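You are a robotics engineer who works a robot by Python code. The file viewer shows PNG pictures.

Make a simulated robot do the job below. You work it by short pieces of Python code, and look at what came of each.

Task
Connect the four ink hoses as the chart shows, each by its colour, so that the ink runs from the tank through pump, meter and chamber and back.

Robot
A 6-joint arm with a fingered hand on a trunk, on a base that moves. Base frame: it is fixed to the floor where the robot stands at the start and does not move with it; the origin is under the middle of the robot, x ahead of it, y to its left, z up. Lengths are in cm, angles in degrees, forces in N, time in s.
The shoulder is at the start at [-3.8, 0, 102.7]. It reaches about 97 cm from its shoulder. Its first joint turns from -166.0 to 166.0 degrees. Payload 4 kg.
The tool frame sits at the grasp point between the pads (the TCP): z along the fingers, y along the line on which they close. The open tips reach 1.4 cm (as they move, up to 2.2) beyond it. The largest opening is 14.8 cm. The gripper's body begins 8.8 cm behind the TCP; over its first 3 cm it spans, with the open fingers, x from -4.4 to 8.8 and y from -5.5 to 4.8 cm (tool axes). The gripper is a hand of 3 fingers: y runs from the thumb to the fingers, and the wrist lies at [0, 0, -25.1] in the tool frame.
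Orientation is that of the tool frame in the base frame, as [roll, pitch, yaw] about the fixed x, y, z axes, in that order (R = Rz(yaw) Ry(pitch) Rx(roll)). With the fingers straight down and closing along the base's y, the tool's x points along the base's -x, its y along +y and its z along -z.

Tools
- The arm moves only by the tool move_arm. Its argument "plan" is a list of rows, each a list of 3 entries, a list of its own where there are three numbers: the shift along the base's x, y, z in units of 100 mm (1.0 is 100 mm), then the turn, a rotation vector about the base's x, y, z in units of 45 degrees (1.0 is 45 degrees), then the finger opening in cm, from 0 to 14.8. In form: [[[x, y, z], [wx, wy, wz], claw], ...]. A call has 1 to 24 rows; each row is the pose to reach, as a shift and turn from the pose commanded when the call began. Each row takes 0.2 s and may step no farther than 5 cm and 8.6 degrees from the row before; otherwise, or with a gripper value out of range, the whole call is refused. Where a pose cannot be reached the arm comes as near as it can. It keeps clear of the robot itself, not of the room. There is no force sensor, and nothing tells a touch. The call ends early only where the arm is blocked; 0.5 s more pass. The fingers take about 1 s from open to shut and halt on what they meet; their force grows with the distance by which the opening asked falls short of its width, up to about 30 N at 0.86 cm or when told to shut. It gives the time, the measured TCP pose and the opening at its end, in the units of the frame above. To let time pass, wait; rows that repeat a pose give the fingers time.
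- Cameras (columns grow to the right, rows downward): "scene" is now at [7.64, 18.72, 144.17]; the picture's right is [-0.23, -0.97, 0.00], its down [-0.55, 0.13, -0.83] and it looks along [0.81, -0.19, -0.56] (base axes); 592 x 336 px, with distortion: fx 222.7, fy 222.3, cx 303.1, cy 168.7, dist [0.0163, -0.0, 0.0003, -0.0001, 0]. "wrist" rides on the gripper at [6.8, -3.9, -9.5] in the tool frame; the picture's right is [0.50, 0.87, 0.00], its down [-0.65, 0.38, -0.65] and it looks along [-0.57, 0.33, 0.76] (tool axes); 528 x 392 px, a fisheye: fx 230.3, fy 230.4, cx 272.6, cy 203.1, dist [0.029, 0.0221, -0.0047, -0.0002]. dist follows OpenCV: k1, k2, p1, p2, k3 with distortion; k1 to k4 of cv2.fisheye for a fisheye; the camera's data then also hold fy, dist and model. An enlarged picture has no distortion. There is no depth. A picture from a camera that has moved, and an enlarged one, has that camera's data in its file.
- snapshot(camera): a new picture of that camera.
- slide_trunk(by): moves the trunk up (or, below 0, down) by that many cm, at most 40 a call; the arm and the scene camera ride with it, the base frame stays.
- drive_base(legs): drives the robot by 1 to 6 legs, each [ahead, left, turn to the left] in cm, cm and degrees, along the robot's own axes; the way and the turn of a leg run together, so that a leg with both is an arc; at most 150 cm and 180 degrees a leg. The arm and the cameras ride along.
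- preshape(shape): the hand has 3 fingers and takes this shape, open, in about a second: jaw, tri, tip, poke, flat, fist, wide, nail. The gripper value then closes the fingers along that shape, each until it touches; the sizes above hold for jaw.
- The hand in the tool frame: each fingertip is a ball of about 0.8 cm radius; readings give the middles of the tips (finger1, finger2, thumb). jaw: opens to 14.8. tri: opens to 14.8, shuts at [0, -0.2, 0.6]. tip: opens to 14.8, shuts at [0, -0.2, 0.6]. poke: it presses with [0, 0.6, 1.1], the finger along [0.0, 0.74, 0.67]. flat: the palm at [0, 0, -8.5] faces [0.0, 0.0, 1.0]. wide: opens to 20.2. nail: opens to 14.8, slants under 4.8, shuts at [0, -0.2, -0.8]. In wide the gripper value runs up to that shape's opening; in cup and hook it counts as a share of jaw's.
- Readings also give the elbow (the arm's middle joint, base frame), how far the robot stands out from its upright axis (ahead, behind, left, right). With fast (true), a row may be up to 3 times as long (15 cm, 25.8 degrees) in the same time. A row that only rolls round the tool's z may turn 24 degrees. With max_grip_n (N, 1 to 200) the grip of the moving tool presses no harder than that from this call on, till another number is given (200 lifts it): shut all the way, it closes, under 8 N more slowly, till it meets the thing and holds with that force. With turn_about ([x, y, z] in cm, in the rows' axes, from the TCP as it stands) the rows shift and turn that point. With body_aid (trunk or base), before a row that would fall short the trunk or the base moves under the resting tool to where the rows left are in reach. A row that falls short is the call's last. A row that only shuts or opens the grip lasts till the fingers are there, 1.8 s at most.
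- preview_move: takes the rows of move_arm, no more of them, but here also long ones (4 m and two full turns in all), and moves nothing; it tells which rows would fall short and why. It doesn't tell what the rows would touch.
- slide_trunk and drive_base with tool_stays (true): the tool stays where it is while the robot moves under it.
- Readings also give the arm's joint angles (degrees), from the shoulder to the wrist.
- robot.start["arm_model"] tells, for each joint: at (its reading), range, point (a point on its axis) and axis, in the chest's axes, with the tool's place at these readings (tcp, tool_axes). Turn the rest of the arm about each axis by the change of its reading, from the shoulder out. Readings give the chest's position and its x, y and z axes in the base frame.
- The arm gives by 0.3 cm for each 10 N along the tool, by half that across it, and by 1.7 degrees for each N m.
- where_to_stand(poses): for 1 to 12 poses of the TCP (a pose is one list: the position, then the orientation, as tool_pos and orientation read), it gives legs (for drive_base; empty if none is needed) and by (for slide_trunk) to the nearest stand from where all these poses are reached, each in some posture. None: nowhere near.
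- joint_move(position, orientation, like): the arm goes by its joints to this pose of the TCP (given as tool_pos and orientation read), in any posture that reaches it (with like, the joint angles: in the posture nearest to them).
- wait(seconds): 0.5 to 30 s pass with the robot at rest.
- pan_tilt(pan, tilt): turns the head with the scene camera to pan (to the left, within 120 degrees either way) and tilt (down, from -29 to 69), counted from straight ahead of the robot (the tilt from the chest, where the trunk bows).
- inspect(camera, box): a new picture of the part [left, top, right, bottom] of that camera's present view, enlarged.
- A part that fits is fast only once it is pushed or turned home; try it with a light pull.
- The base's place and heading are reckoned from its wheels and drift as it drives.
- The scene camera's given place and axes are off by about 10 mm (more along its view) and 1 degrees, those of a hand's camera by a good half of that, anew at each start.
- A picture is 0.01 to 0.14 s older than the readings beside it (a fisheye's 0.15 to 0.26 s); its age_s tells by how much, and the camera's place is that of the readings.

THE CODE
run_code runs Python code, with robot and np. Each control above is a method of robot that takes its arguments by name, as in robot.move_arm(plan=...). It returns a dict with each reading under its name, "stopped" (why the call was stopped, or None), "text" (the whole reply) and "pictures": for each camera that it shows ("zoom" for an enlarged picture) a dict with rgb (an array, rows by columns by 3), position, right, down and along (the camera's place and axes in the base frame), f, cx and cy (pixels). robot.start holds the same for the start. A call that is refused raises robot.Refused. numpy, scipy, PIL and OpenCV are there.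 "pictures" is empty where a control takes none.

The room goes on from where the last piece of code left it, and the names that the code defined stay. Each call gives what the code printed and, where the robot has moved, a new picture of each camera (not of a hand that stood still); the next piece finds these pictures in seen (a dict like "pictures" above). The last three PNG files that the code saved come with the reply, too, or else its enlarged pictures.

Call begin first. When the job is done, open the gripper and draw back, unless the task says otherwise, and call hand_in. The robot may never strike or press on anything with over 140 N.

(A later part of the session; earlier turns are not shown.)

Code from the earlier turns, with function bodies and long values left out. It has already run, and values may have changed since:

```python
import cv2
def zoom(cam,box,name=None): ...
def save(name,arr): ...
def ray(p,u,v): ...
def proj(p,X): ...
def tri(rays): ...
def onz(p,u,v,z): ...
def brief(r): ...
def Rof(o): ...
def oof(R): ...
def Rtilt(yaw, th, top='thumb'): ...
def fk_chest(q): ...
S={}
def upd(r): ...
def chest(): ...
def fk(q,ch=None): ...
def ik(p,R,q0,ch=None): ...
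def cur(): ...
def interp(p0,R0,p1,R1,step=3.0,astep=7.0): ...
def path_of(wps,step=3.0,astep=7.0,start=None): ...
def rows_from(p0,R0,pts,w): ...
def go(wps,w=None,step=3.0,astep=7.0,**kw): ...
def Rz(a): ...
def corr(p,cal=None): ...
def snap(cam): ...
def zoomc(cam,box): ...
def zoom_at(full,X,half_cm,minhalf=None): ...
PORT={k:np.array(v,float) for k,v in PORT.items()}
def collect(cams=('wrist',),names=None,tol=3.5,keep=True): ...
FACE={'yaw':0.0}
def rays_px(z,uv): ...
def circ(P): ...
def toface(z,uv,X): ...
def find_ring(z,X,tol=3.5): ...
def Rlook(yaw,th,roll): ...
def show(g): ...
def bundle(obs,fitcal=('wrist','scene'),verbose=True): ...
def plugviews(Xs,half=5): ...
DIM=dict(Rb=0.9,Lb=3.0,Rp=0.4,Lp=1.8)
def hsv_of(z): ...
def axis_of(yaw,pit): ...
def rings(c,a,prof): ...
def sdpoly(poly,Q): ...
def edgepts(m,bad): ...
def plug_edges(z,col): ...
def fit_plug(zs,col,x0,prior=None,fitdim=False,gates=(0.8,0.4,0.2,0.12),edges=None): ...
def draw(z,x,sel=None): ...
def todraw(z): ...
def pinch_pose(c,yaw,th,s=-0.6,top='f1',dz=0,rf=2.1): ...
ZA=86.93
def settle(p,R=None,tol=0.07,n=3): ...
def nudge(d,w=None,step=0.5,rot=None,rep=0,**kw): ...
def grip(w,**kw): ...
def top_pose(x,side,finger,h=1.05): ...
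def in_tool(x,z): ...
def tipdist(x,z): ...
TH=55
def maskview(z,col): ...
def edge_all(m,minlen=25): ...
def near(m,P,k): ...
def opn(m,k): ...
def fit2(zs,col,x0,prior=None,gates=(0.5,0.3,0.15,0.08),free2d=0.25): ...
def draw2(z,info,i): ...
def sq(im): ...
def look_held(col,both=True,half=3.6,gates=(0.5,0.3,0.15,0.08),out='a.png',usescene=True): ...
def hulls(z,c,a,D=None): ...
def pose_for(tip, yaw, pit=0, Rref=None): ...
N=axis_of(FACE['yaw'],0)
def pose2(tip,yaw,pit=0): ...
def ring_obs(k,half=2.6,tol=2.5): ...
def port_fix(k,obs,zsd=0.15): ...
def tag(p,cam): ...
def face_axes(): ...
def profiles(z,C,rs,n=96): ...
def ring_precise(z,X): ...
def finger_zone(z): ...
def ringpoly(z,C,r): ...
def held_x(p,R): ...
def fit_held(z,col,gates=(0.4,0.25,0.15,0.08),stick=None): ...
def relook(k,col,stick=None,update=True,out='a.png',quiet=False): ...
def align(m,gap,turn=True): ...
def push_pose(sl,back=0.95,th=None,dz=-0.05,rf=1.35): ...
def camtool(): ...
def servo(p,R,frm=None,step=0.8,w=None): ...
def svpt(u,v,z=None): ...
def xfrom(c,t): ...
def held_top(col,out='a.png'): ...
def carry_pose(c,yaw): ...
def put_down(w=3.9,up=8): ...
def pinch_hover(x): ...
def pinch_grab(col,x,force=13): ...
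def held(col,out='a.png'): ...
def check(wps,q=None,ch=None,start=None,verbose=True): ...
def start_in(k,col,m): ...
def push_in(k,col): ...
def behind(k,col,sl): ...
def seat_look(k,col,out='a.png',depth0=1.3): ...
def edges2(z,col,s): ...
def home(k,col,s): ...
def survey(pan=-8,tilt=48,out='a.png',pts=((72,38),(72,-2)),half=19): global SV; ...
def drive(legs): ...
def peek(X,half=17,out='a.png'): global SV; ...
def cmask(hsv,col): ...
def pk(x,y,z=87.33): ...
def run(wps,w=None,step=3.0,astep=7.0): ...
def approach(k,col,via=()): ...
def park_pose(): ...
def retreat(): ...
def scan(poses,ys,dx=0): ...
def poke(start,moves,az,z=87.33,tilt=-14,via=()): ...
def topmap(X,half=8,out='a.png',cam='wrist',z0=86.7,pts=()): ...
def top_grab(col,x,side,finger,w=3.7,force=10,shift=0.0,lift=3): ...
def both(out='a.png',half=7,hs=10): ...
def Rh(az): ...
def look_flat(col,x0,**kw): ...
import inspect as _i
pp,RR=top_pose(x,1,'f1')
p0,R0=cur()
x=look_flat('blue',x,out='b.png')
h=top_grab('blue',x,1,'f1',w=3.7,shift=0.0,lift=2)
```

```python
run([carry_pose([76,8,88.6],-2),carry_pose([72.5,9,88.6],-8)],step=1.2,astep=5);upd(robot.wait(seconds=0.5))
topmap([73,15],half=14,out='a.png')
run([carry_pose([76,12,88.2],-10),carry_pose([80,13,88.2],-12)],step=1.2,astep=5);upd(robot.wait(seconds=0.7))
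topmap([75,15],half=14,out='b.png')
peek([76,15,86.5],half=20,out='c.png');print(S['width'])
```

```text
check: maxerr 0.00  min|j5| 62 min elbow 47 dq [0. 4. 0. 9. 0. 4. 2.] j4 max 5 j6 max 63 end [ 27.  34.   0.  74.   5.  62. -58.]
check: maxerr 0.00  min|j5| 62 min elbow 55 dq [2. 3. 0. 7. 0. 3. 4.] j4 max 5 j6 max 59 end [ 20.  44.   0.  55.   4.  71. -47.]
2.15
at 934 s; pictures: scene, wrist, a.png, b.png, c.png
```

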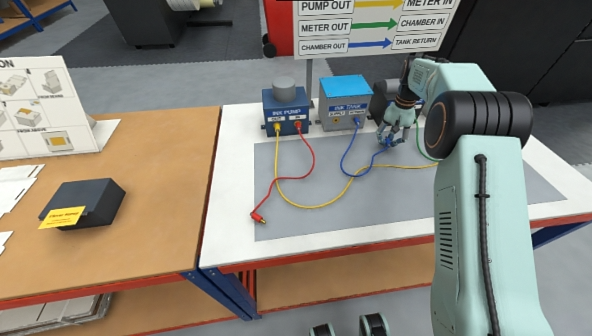

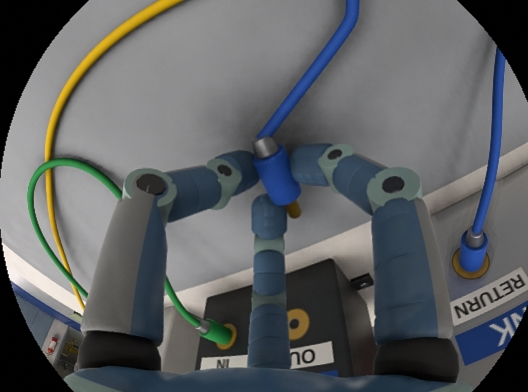

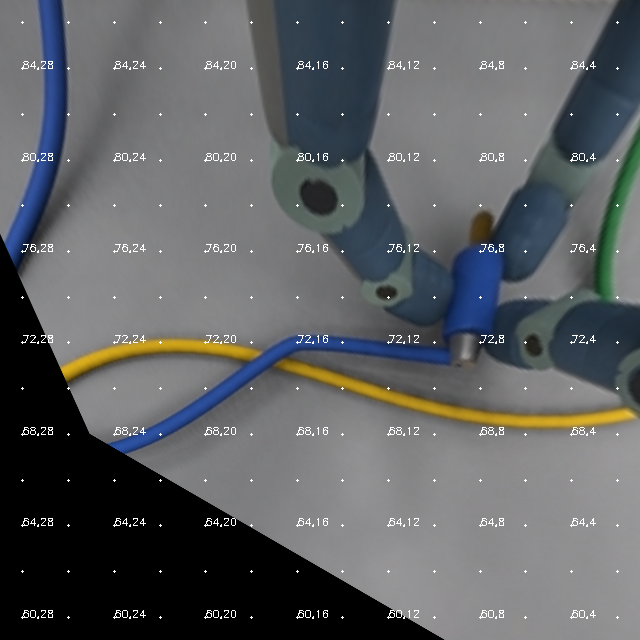

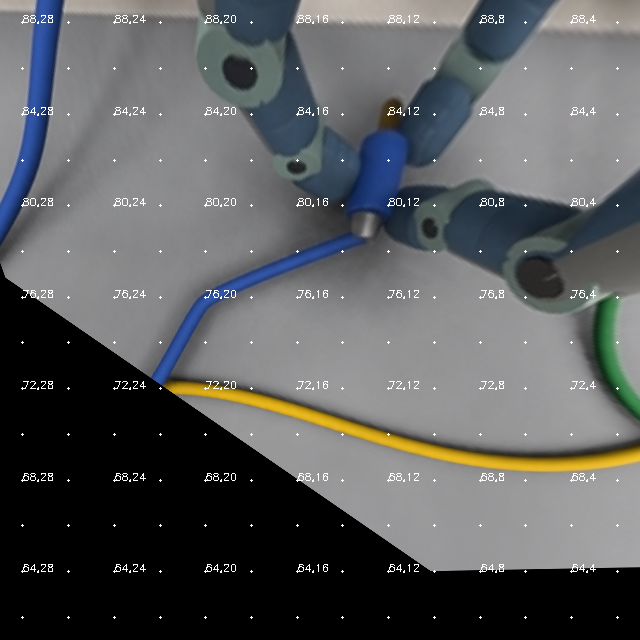

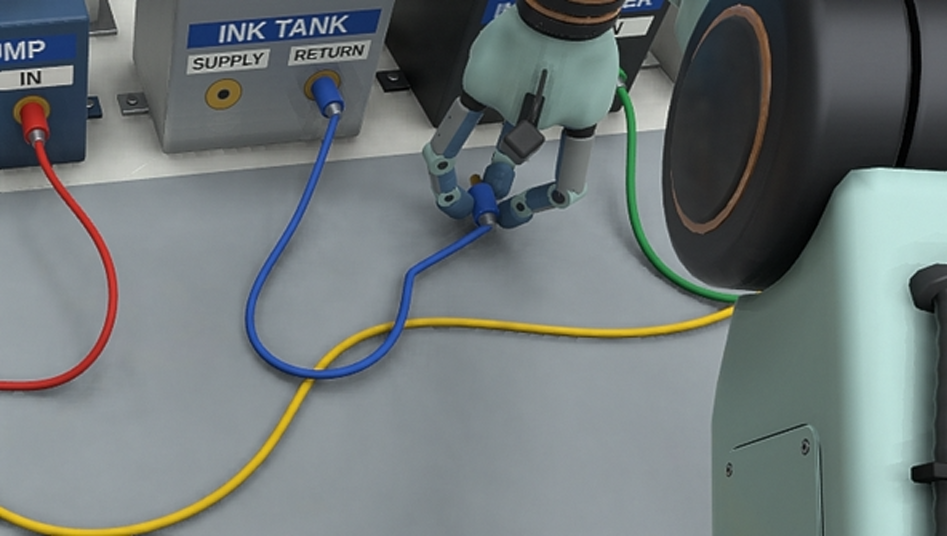

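```python
run([carry_pose([82.6,13.0,87.8],-20)],step=1.0,astep=4);upd(robot.wait(seconds=0.5))
X=put_down(w=3.7,up=4);print(X);upd(robot.wait(seconds=0.7))
X=look_flat('blue',X,out='b.png');print(X)
topmap([78,15],half=11,out='a.png')
```

```text
check: maxerr 0.00  min|j5| 71 min elbow 44 dq [0. 3. 0. 5. 0. 3. 5.] j4 max 4 j6 max 47 end [ 20.  50.   0.  44.   4.  76. -38.]
[ 82.67  13.03  86.93 -20.3    0.  ]
plug blue [ 82.73  13.1   86.86 -22.35  -0.41] rms 0.62 [[174, 58, 41, 0]] score 35
[ 82.73  13.1   86.86 -22.35  -0.41]
at 940 s; pictures: scene, wrist, b.png, a.png
```

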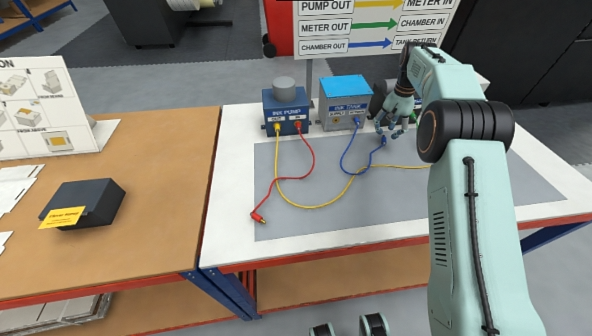

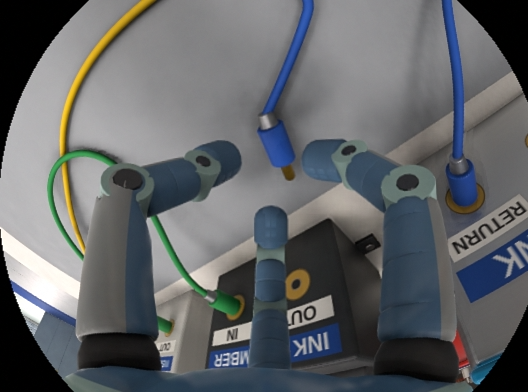

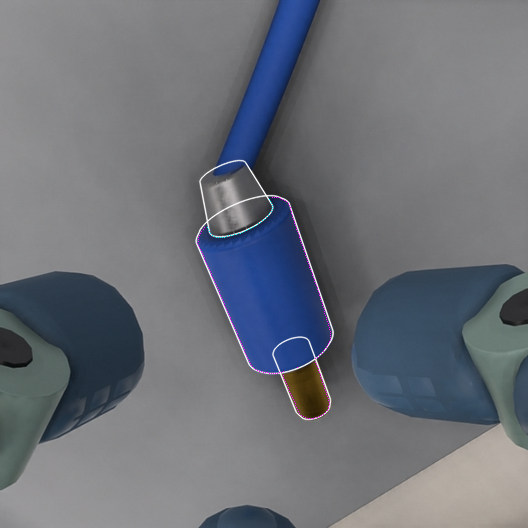

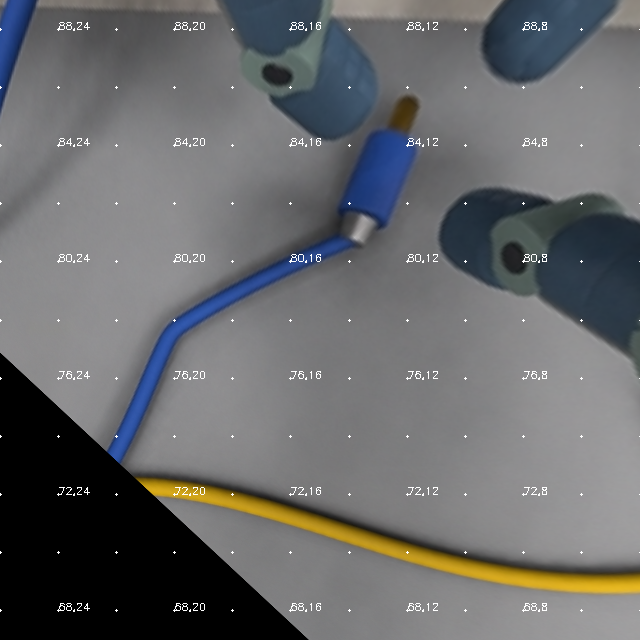

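```python
p0,R0=cur()
run([(p0+[-2,0,5],R0),(np.array([77,13,100]),Rtilt(30,5,'f1')),(np.array([76,14,100]),Rtilt(10,25,'f1'))],w=3.6)
PORT['chOUT']=np.array([91.3,7.2,91.34])
ph,RR=pinch_hover(X)
pp,_=pinch_pose([X[0],X[1],ZA],X[3],TH,s=-0.45,rf=1.67,dz=-0.12)
pi,RI=pinch_pose(PORT['chOUT']-1.5*N,FACE['yaw'],TH,s=-0.45,rf=1.67,dz=0)
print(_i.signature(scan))
check([(ph+[0,0,3],RR),(ph,RR),(pp,RR)])
check([(ph+[0,0,3],RR),(ph,RR),(pp,RR),(pp+[0,0,4.5],RR),(pi-4*N,RI),(pi+2*N,RI)])
try: scan([(ph,RR),(pp,RR),(pi,RI)],[34,38,42,46])
except Exception as e: print(e)
```

```text
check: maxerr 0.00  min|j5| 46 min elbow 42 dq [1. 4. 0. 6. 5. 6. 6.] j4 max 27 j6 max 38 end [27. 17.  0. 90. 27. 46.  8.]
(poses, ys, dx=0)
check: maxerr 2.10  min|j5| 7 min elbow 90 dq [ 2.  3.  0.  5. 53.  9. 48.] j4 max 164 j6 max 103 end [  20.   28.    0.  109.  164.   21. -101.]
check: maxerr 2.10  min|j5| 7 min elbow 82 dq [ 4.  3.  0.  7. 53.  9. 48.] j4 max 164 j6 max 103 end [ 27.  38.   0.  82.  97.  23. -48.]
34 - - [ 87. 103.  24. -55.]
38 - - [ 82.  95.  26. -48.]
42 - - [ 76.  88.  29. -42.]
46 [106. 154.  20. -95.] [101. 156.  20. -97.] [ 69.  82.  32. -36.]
at 943 s; pictures: scene, wrist
```

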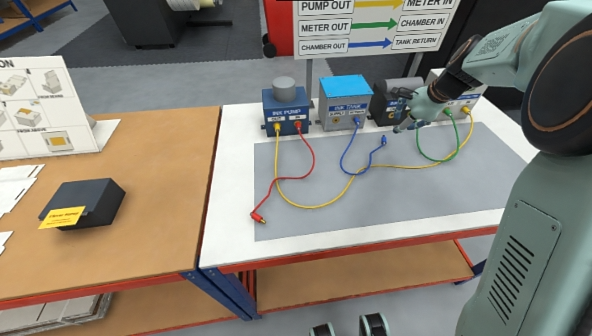

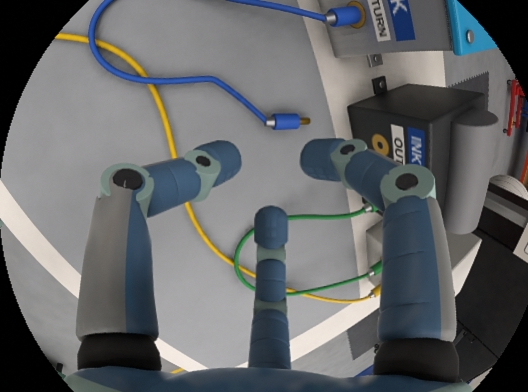

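```python
scan([(ph+[0,0,3],RR),(pp,RR),(pi,RI),(pi+3*N,RI)],[46,48,50,52,54,56,58])
print(S.get('base'),[k for k in S.keys()])
```

```text
46 [105. 148.  17. -89.] [101. 156.  20. -97.] [ 69.  82.  32. -36.] [ 60.  75.  32. -27.]
48 [103. 141.  17. -83.] [ 98. 150.  20. -92.] [ 65.  79.  34. -33.] [ 55.  71.  34. -24.]
50 [101. 134.  18. -77.] [ 96. 144.  20. -87.] [ 60.  75.  36. -30.] [ 50.  68.  36. -20.]
52 [ 98. 128.  18. -72.] [ 93. 138.  20. -81.] [ 55.  72.  38. -26.] [ 43.  64.  38. -16.]
54 [ 96. 122.  19. -66.] [ 90. 131.  20. -76.] [ 49.  69.  40. -22.] [ 34.  60.  42. -11.]
56 [ 93. 115.  19. -61.] [ 87. 125.  20. -70.] [ 41.  65.  42. -18.] [13. 52. 49.  1.]
58 [ 90. 110.  20. -55.] [ 84. 119.  20. -64.] [ 30.  61.  46. -12.] -
None ['stopped', 'text', 'time_s', 'tool_pos', 'orientation', 'width', 'shape', 'fingertips', 'joint angles', 'elbow', 'trunk travel left (down, up)', 'robot x, y, heading', 'stands out', 'chest position', 'chest axes', 'head pan, tilt', "joints allow a turn about the tool's z of", 'out of reach, approached as far as the arm can']
at 943 s; pictures: none, as the robot has not moved
```

```python
drive([[0,17,0]]);print(S['robot x, y, heading'])
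ph,RR=pinch_hover(X)
run([(np.array([77,16,100]),Rtilt(5,28,'f1')),(ph+[0,0,3],RR),(ph,RR)],w=3.6);upd(robot.wait(seconds=0.6))
X=look_flat('blue',X,out='b.png');print(X)
```

```text
base [21.01, 51.36, -0.1] None [75.83, 30.34, 100.14] 3.8
[21.01, 51.36, -0.1]
check: maxerr 0.00  min|j5| 17 min elbow 72 dq [ 3.  3.  0.  6. 32.  9. 28.] j4 max 139 j6 max 82 end [ 34.  31.   0. 100. 139.  20. -82.]
plug blue [ 82.96  13.28  86.88 -22.78  -0.15] rms 0.63 [[129, 48, 30, 18]] score 34
[ 82.96  13.28  86.88 -22.78  -0.15]
at 952 s; pictures: scene, wrist, b.png
```

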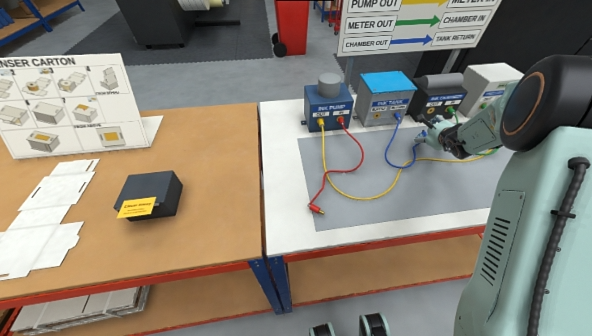

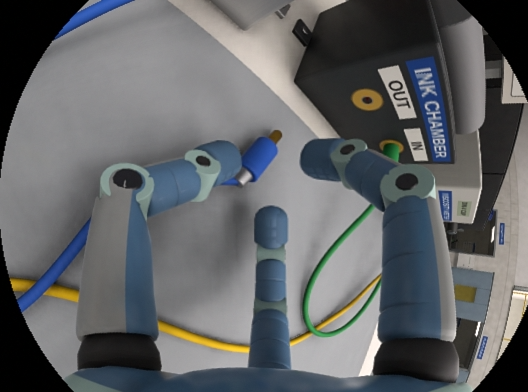

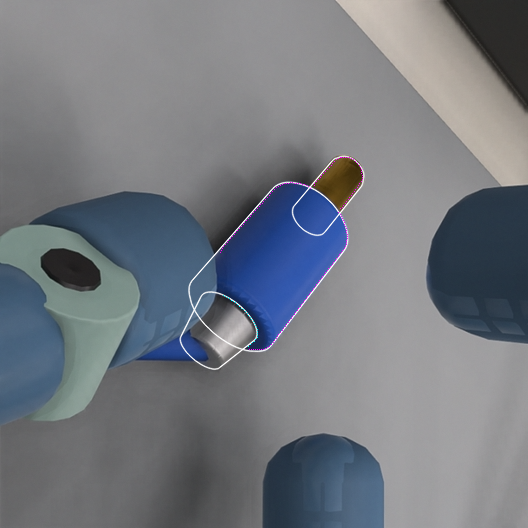

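```python
h=pinch_grab('blue',X);print(h)
```

```text
plug blue [ 82.81  13.26  86.91 -22.46  -0.38] rms 0.64 [[125, 52, 39, 33]] score 33
left to go [ 0.05 -0.18 -0.47]
{'stopped': None, 'time_s': 959.1, 'tool_pos': [82.66, 13.17, 92.44], 'orientation': [144.5, -45.2, 23.2], 'width': 2.28, 'fingertips': [[0.99, 0.54, 0.31], [-1.59, 0.84, 0.49], [0.02, -1.85, 0.58]], 'joint angles': [34.1, 32.5, 0.0, 93.0, 126.3, 16.3, -69.1]}
held [ 83.24  13.21  91.08 -21.82  -3.34] rms 0.92 [[55, 46, 55, 199]]
  f1 axial 0.10 radial 2.08  f2 axial -0.84 radial 1.63  th axial -0.74 radial 1.53 | plug in tool [-0.56 -0.43  1.32] [0.46 0.26 0.85]
[ 83.24  13.21  91.08 -21.82  -3.34]
at 959 s; pictures: scene, wrist, b.png, a.png
```

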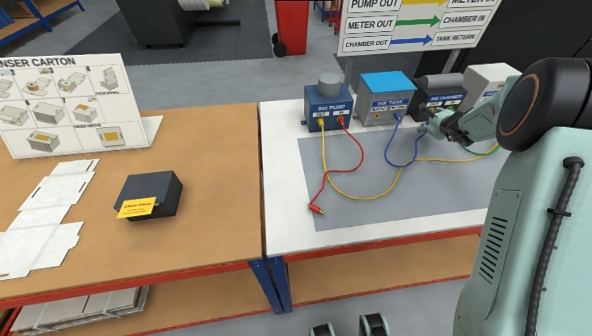

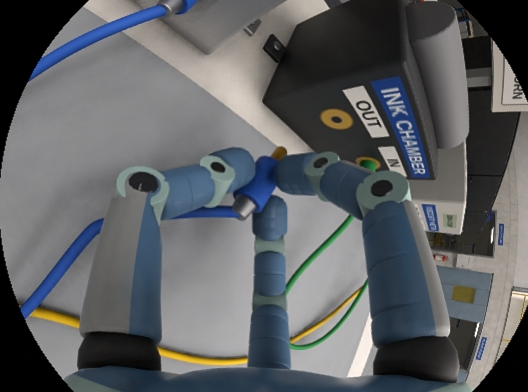

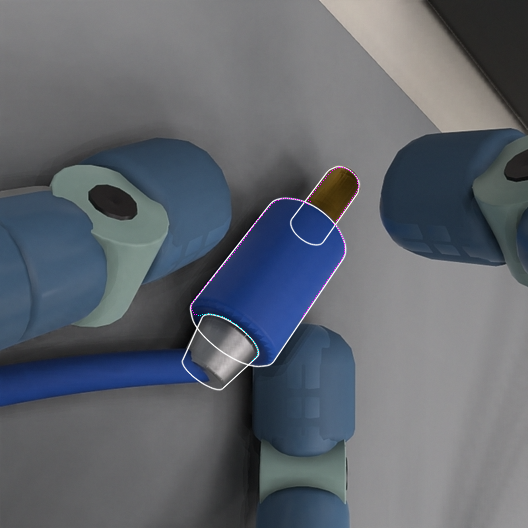

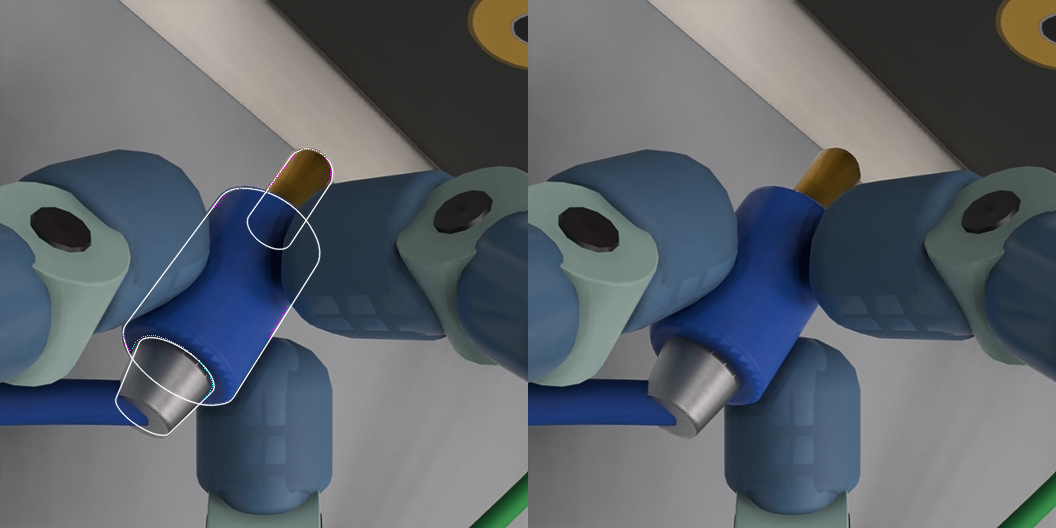

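```python
m=approach('chOUT','blue');print(PORT['chOUT'])
```

```text
check: maxerr 0.00  min|j5| 16 min elbow 58 dq [ 4.  4.  0.  7. 16.  8. 11.] j4 max 126 j6 max 69 end [ 41.  51.   0.  58.  81.  36. -34.]
check: maxerr 0.00  min|j5| 16 min elbow 76 dq [ 4.  4.  0.  7. 16.  8. 11.] j4 max 126 j6 max 69 end [ 45.  43.   0.  76.  91.  39. -49.]
gap 4.71 left 0.25 up -0.28 | yaw -0.2 pit 0.4 | ring [91.46  7.52 91.39] 144 | fit 0.90 [57, 50, 56, 179] in tool [-0.51 -0.42  1.3 ] tool [82.98  7.51 92.89]
map shift [0.16 0.32 0.05]
gap 2.44 left -0.05 up 0.08 | yaw -0.1 pit 0.4 | ring [91.52  7.63 91.3 ] 144 | fit 0.90 [55, 51, 55, 187] in tool [-0.49 -0.44  1.26] tool [85.35  7.81 92.41]
[91.46  7.52 91.39]
at 963 s; pictures: scene, wrist, b.png, a.png
```

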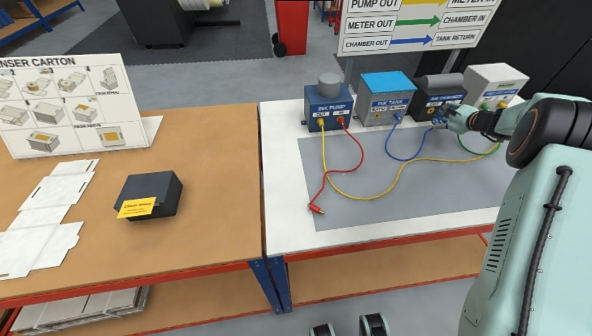

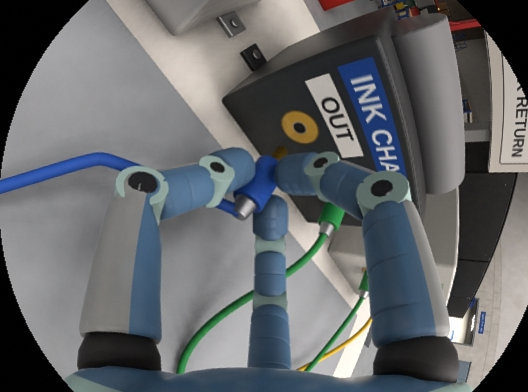

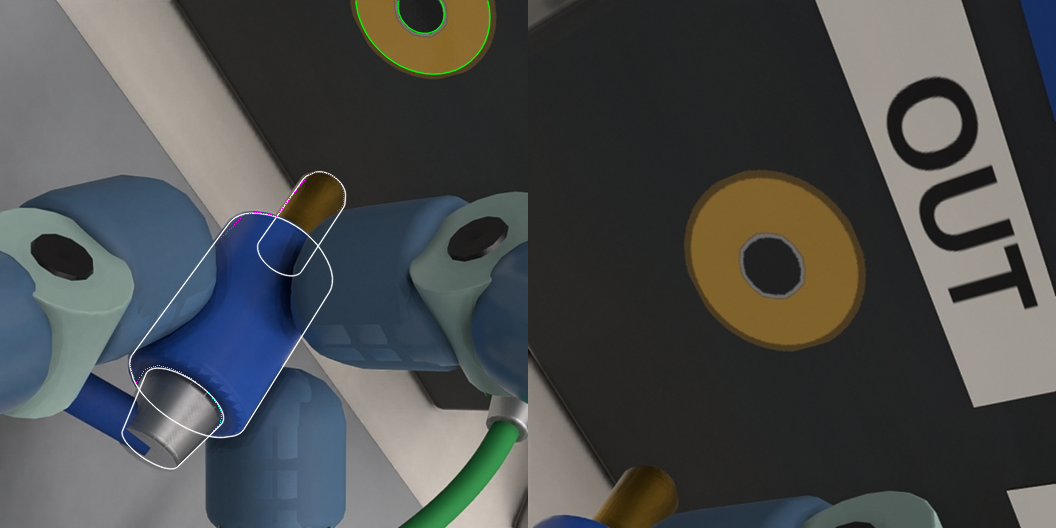

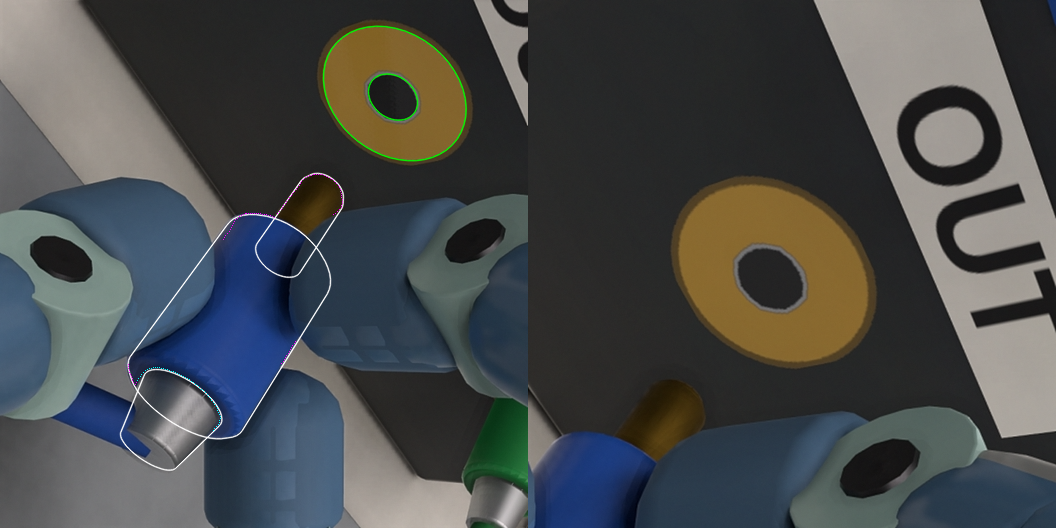

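```python
m=start_in('chOUT','blue',m)
```

```text
gap 0.91 left 0.07 up -0.03 | yaw 0.4 pit 0.7 | ring [91.42  7.61 91.2 ] 119 | fit 0.84 [59, 19, 55, 205] in tool [-0.45 -0.44  1.24] tool [86.77  7.55 92.36]
gap 0.07 left -0.04 up -0.02 | yaw 1.6 pit 0.4 | ring [91.42  7.63 91.38] 95 | fit 1.15 [61, 0, 56, 208] in tool [-0.36 -0.41  1.25] tool [87.56  7.57 92.47]
gap -0.22 left -0.08 up 0.03 | yaw 1.8 pit 0.4 | ring [91.49  7.54 91.49] 83 | fit 0.80 [65, 0, 54, 191] in tool [-0.39 -0.45  1.25] tool [87.95  7.47 92.57]
{'stopped': None, 'time_s': 967.3, 'tool_pos': [87.88, 7.4, 92.51], 'orientation': [140.8, -47.5, 44.8], 'width': 2.07, 'fingertips': [[0.93, 0.46, 0.33], [-1.27, 0.83, 0.52], [0.02, -1.85, 0.58]], 'joint angles': [41.7, 48.5, 0.0, 64.5, 85.6, 36.3, -40.2]}
at 967 s; pictures: scene, wrist, b.png, c.png, a.png
```

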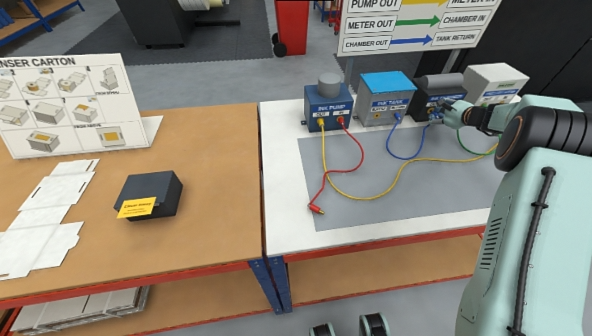

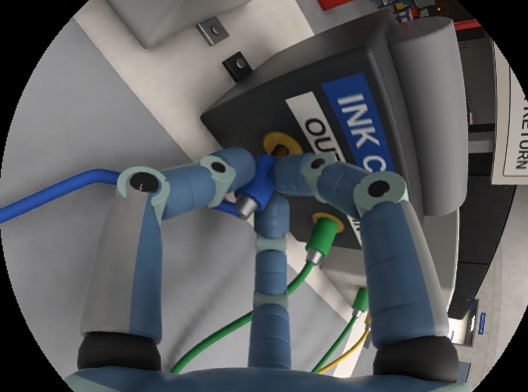

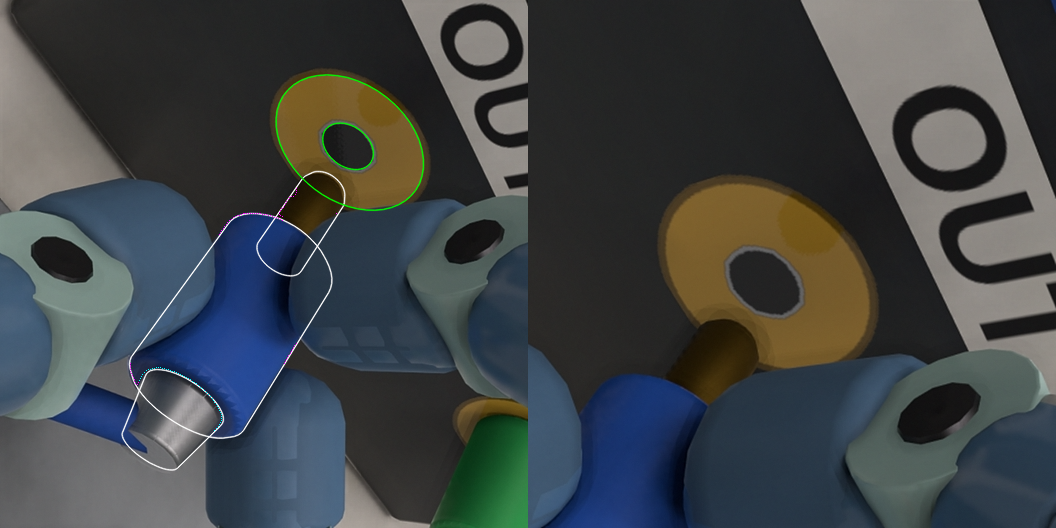

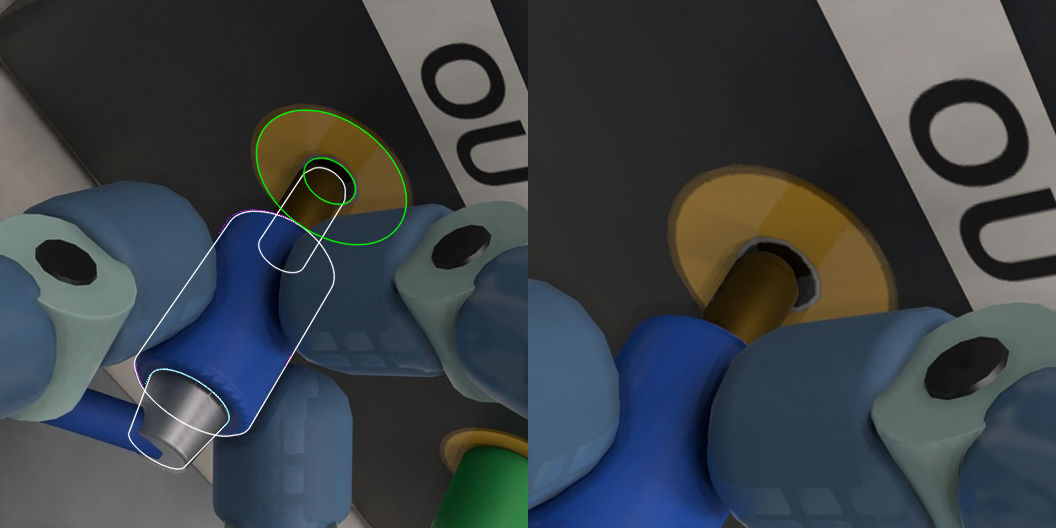

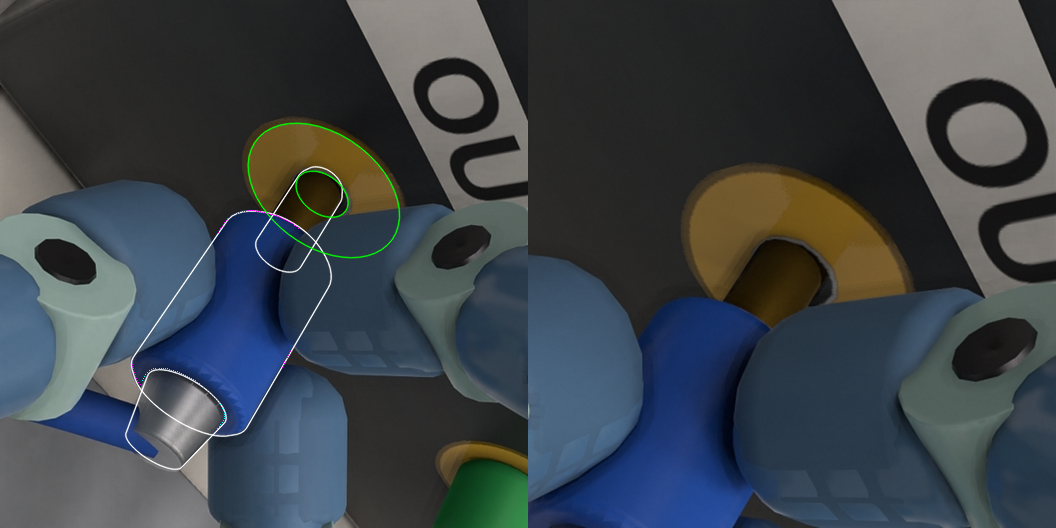

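```python
sl=push_in('chOUT','blue')
```

```text
gap -0.68 left 0.01 up 0.02 | yaw -0.4 pit -0.5 | ring [91.53  7.68 91.36] 72 | fit 0.66 [53, 0, 57, 182] in tool [-0.51 -0.5   1.2 ] tool [88.55  7.63 92.58]
gap -1.10 left 0.05 up 0.03 | yaw -0.1 pit -1.0 | ring [91.47  7.61 91.41] 64 | fit 0.67 [52, 0, 57, 195] in tool [-0.55 -0.53  1.18] tool [88.95  7.49 92.68]
chOUT depth 1.04 yaw 0.4 pit -0.0 ring [91.6   7.52 91.42] 76 fit 0.58 [244, 0, 65, 0]
at 975 s; pictures: scene, wrist, b.png, c.png
```

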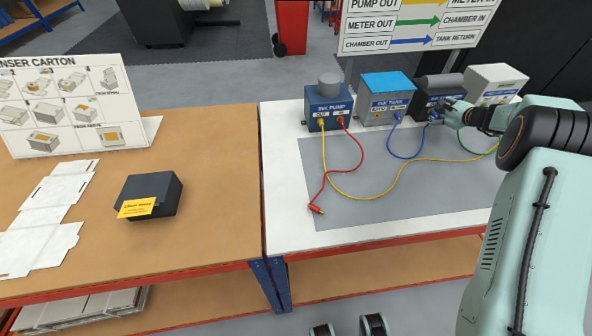

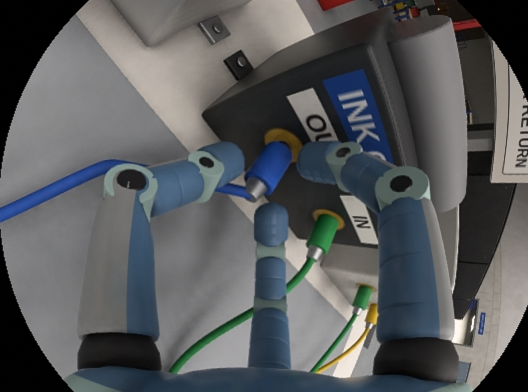

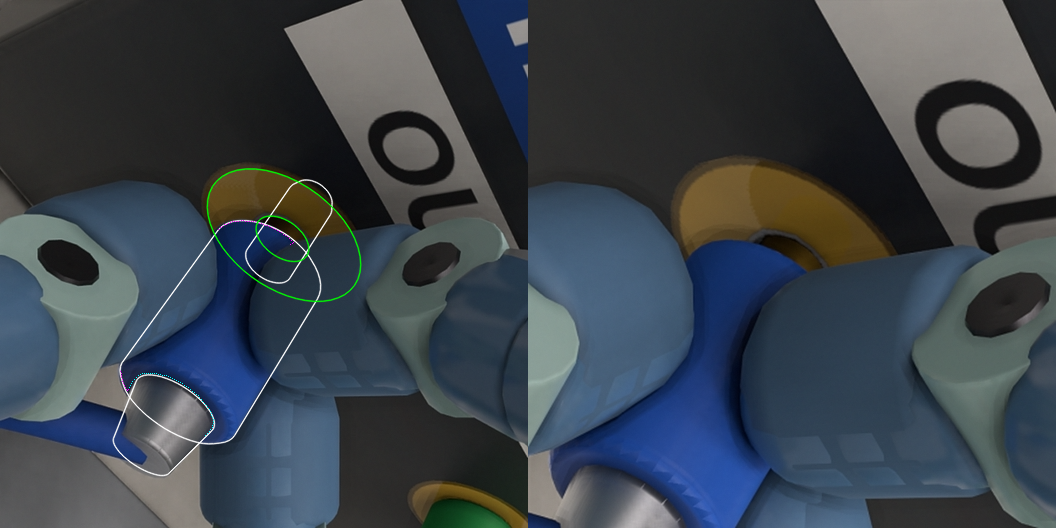

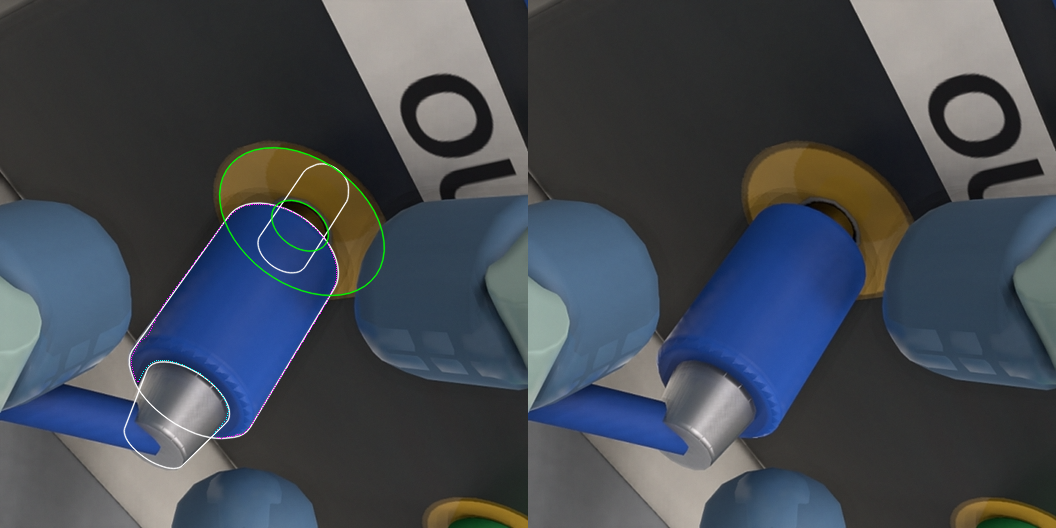

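```python
x=sl['x'];a=axis_of(x[3],x[4]);print(x)
tipdist(sl['x'],sl['z'])
p,R=camtool();print('tips now',p+np.array(S['fingertips'])@R.T)
pp,RR=push_pose(sl);print('push pose',pp,'now',p)
print('tips then (w3)',pp+np.array(S['fingertips'])@RR.T)
fw=snap('wrist');fs=snap('scene')
zw=zoom_at(fw,[86,11,90],6.5);zs=zoom_at(fs,[86,11,90],10)
save('a.png',cv2.resize(zw['rgb'],None,fx=1.5,fy=1.5));save('b.png',cv2.resize(zs['rgb'],None,fx=1.5,fy=1.5))
```

```text
[89.65  7.59 91.41 -1.87 -0.05]
  f1 axial -0.02 radial 2.94  f2 axial -2.04 radial 2.28  th axial -2.02 radial 1.79 | plug in tool [ 0.16 -0.23  2.17] [0.46 0.25 0.85]
tips now [[89.63  7.36 94.34]
 [87.54  5.38 91.29]
 [87.69  9.43 91.24]]
push pose [87.22  7.67 92.25] now [87.78  7.4  92.53]
tips then (w3) [[89.17  7.65 93.95]
 [86.93  5.65 91.03]
 [87.04  9.7  90.97]]
at 975 s; pictures: a.png, b.png
```

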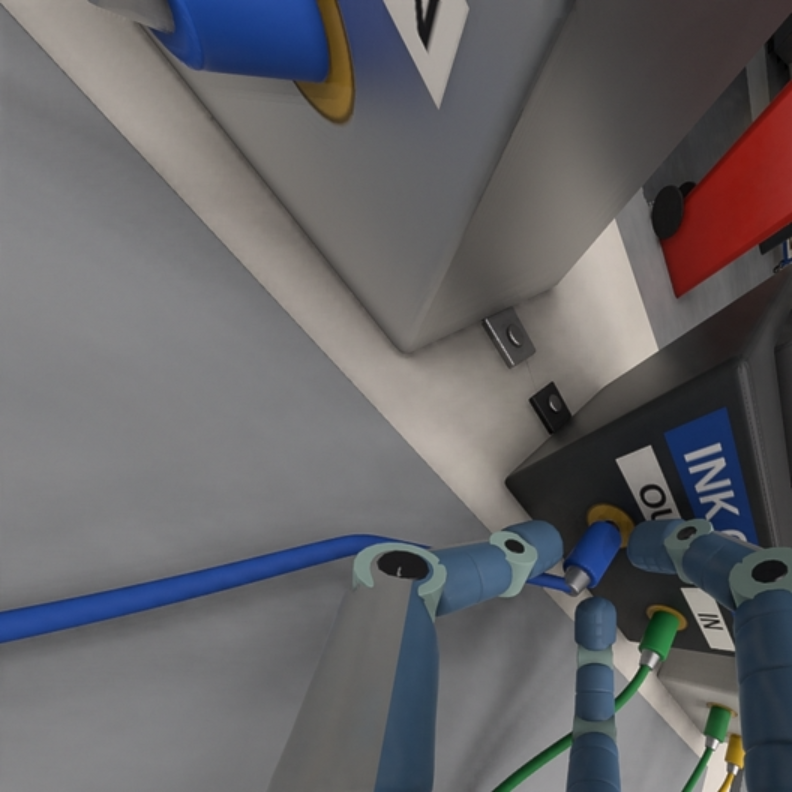

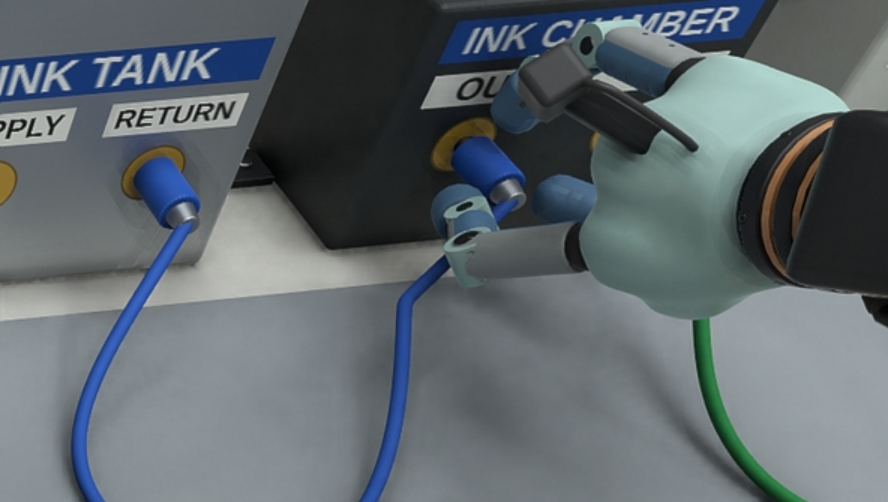

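```python
k,col='chOUT','blue'
pp,RR=push_pose(sl,dz=0.15);servo(pp,RR,frm=sl['z']['tool'],w=3.0);upd(robot.wait(seconds=0.5))
s=seat_look(k,col,depth0=sl['dep'],out='b.png');pp,RR=push_pose(s,dz=0.15);d=pp-s['z']['tool'][0];print('rest',d)
nudge(d,rep=0);nudge([0,0,0],w=1.4,rep=2,max_grip_n=25);upd(robot.wait(seconds=0.5))
s=seat_look(k,col,depth0=sl['dep']);tipdist(s['x'],s['z'])
```

```text
chOUT depth 1.06 yaw 0.2 pit 0.2 ring [91.49  7.57 91.53] 66 fit 0.62 [190, 0, 64, 57]
rest [ 0.03  0.05 -0.07]
chOUT depth 0.95 yaw -2.9 pit 1.5 ring [91.46  7.63 91.31] 77 fit 0.41 [102, 0, 0, 81]
  f1 axial -1.26 radial 1.88  f2 axial -2.28 radial 1.30  th axial -2.43 radial 0.96 | plug in tool [0.45 0.13 2.62] [0.49 0.34 0.8 ]
at 979 s; pictures: scene, wrist, b.png, a.png
```

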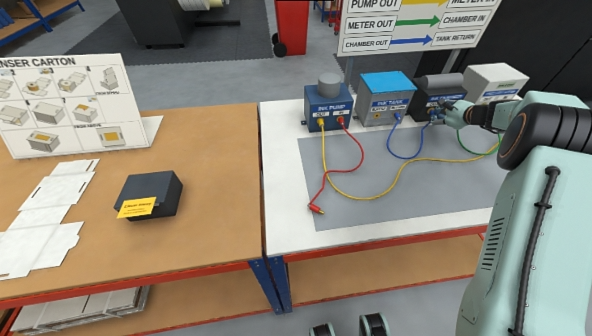

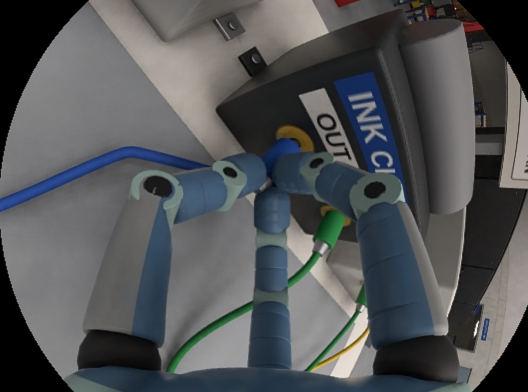

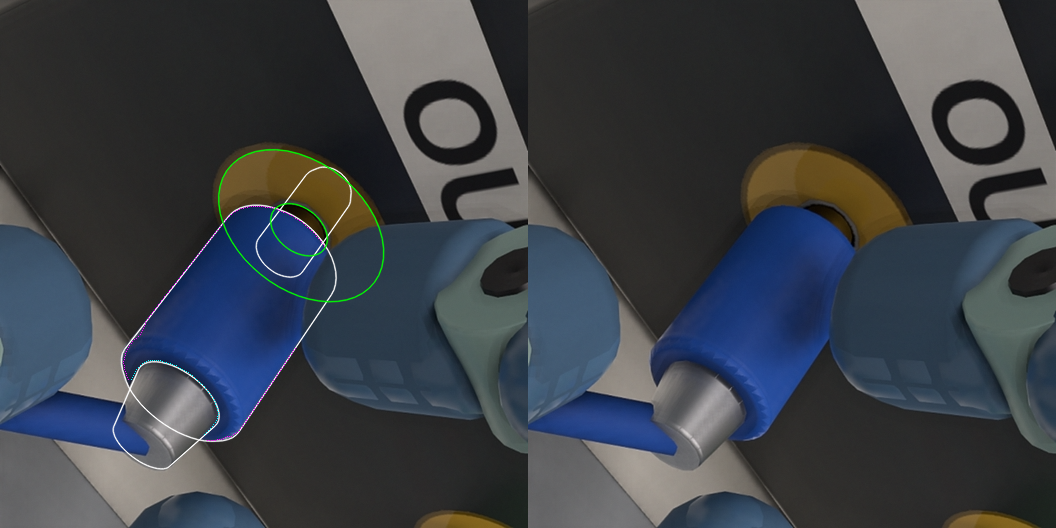

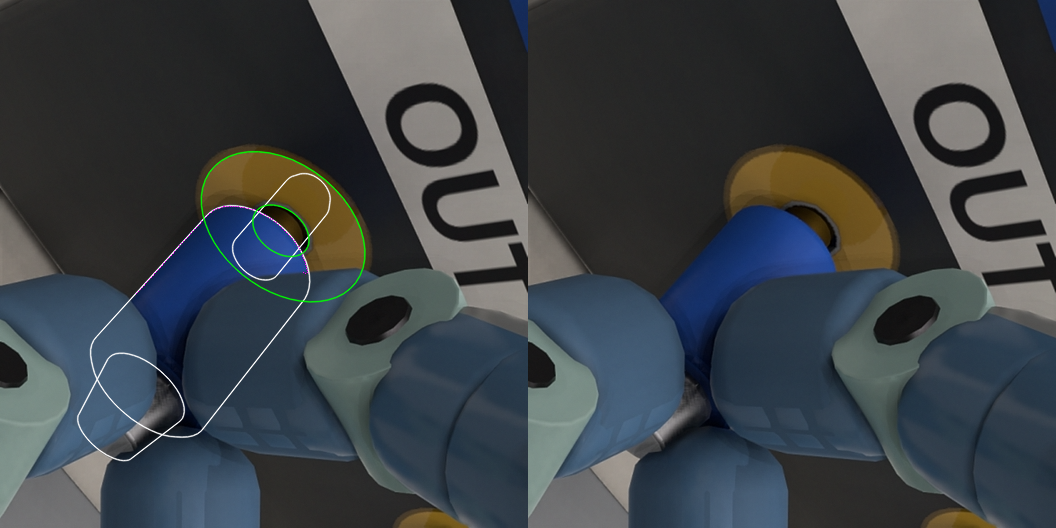

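```python
sl=home(k,col,s)
```

```text
chOUT depth 0.96 yaw -2.4 pit 2.4 ring [91.42  7.58 91.4 ] 69 fit 0.60 [89, 0, 16, 124]
  cmd 1.2 moved [ 0.54 -0.22  0.1 ] 1.23
chOUT depth 1.19 yaw -1.5 pit 1.1 ring [91.28  7.65 91.43] 63 fit 0.66 [86, 0, 18, 131]
  cmd 1.7 moved [ 0.84 -0.21  0.3 ] 1.3
chOUT depth 1.19 yaw -1.1 pit 1.5 ring [91.36  7.57 91.45] 61 fit 0.62 [83, 0, 17, 141]
  cmd 2.0 moved [ 1.07 -0.28  0.44] 1.33
chOUT depth 1.21 yaw -1.1 pit 1.1 ring [91.35  7.58 91.46] 60 fit 0.62 [85, 0, 18, 141]
  cmd 2.3 moved [ 1.15 -0.32  0.51] 1.36
chOUT depth 1.55 yaw -0.1 pit 1.8 ring [91.51  7.61 91.21] 80 fit 0.53 [230, 0, 59, 0]
at 989 s; pictures: scene, wrist, b.png, a.png
```

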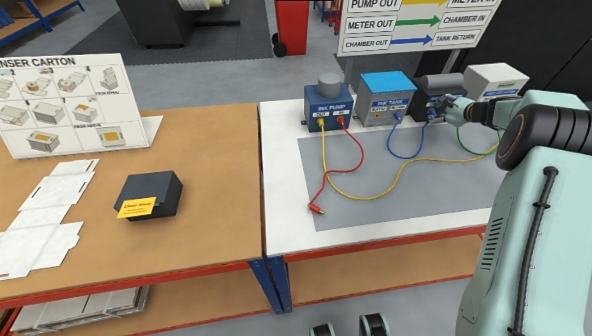

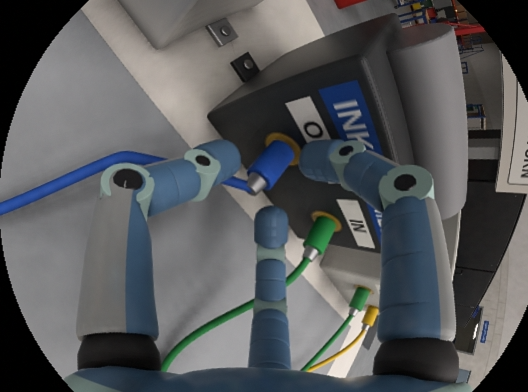

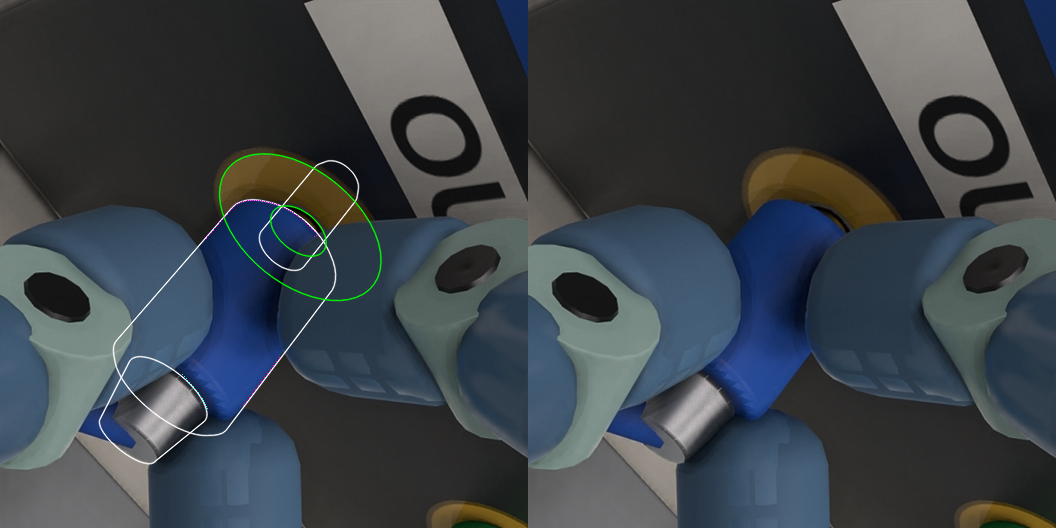

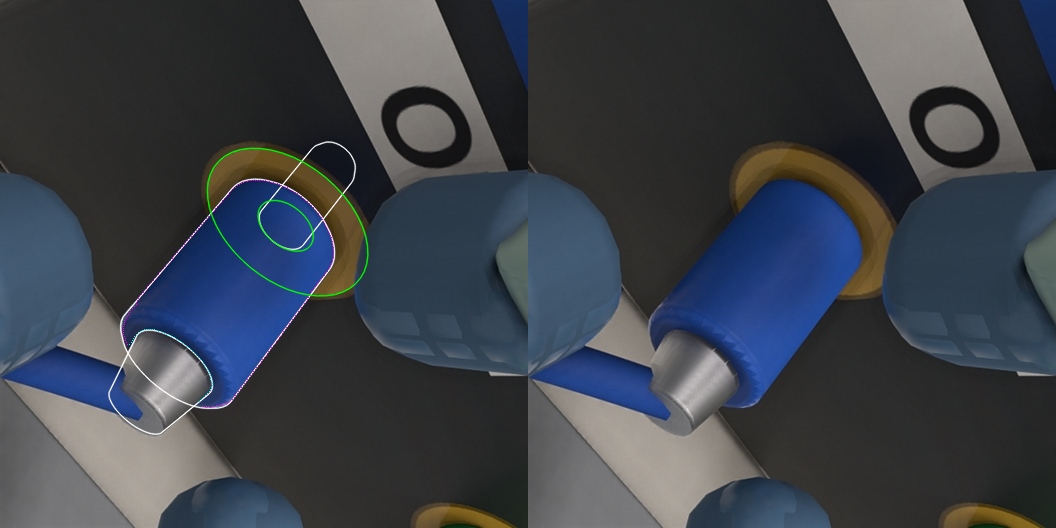

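```python
for i in range(2): s1=seat_look(k,col,depth0=1.6,out='a.png')
nudge([-0.5,-0.0,0.8],rep=1);upd(robot.wait(seconds=0.5))
for i in range(2): s1=seat_look(k,col,depth0=1.6,out='b.png')
print(DIM)
```

```text
chOUT depth 1.55 yaw -0.3 pit 1.8 ring [91.51  7.6  91.21] 81 fit 0.49 [230, 0, 61, 0]
chOUT depth 1.55 yaw -0.1 pit 1.8 ring [91.5   7.61 91.21] 81 fit 0.53 [231, 0, 60, 0]
chOUT depth 1.55 yaw -0.3 pit 1.8 ring [91.6   7.7  91.42] 100 fit 0.54 [233, 0, 63, 0]
chOUT depth 1.56 yaw -0.3 pit 1.8 ring [91.6   7.7  91.42] 100 fit 0.54 [233, 0, 61, 0]
{'Rb': 0.888, 'Lb': 2.78, 'Rp': 0.38, 'Lp': 1.6, 'Rf': 0.6, 'Rf2': 0.42, 'Lf': 0.85}
at 991 s; pictures: scene, wrist, a.png, b.png
```

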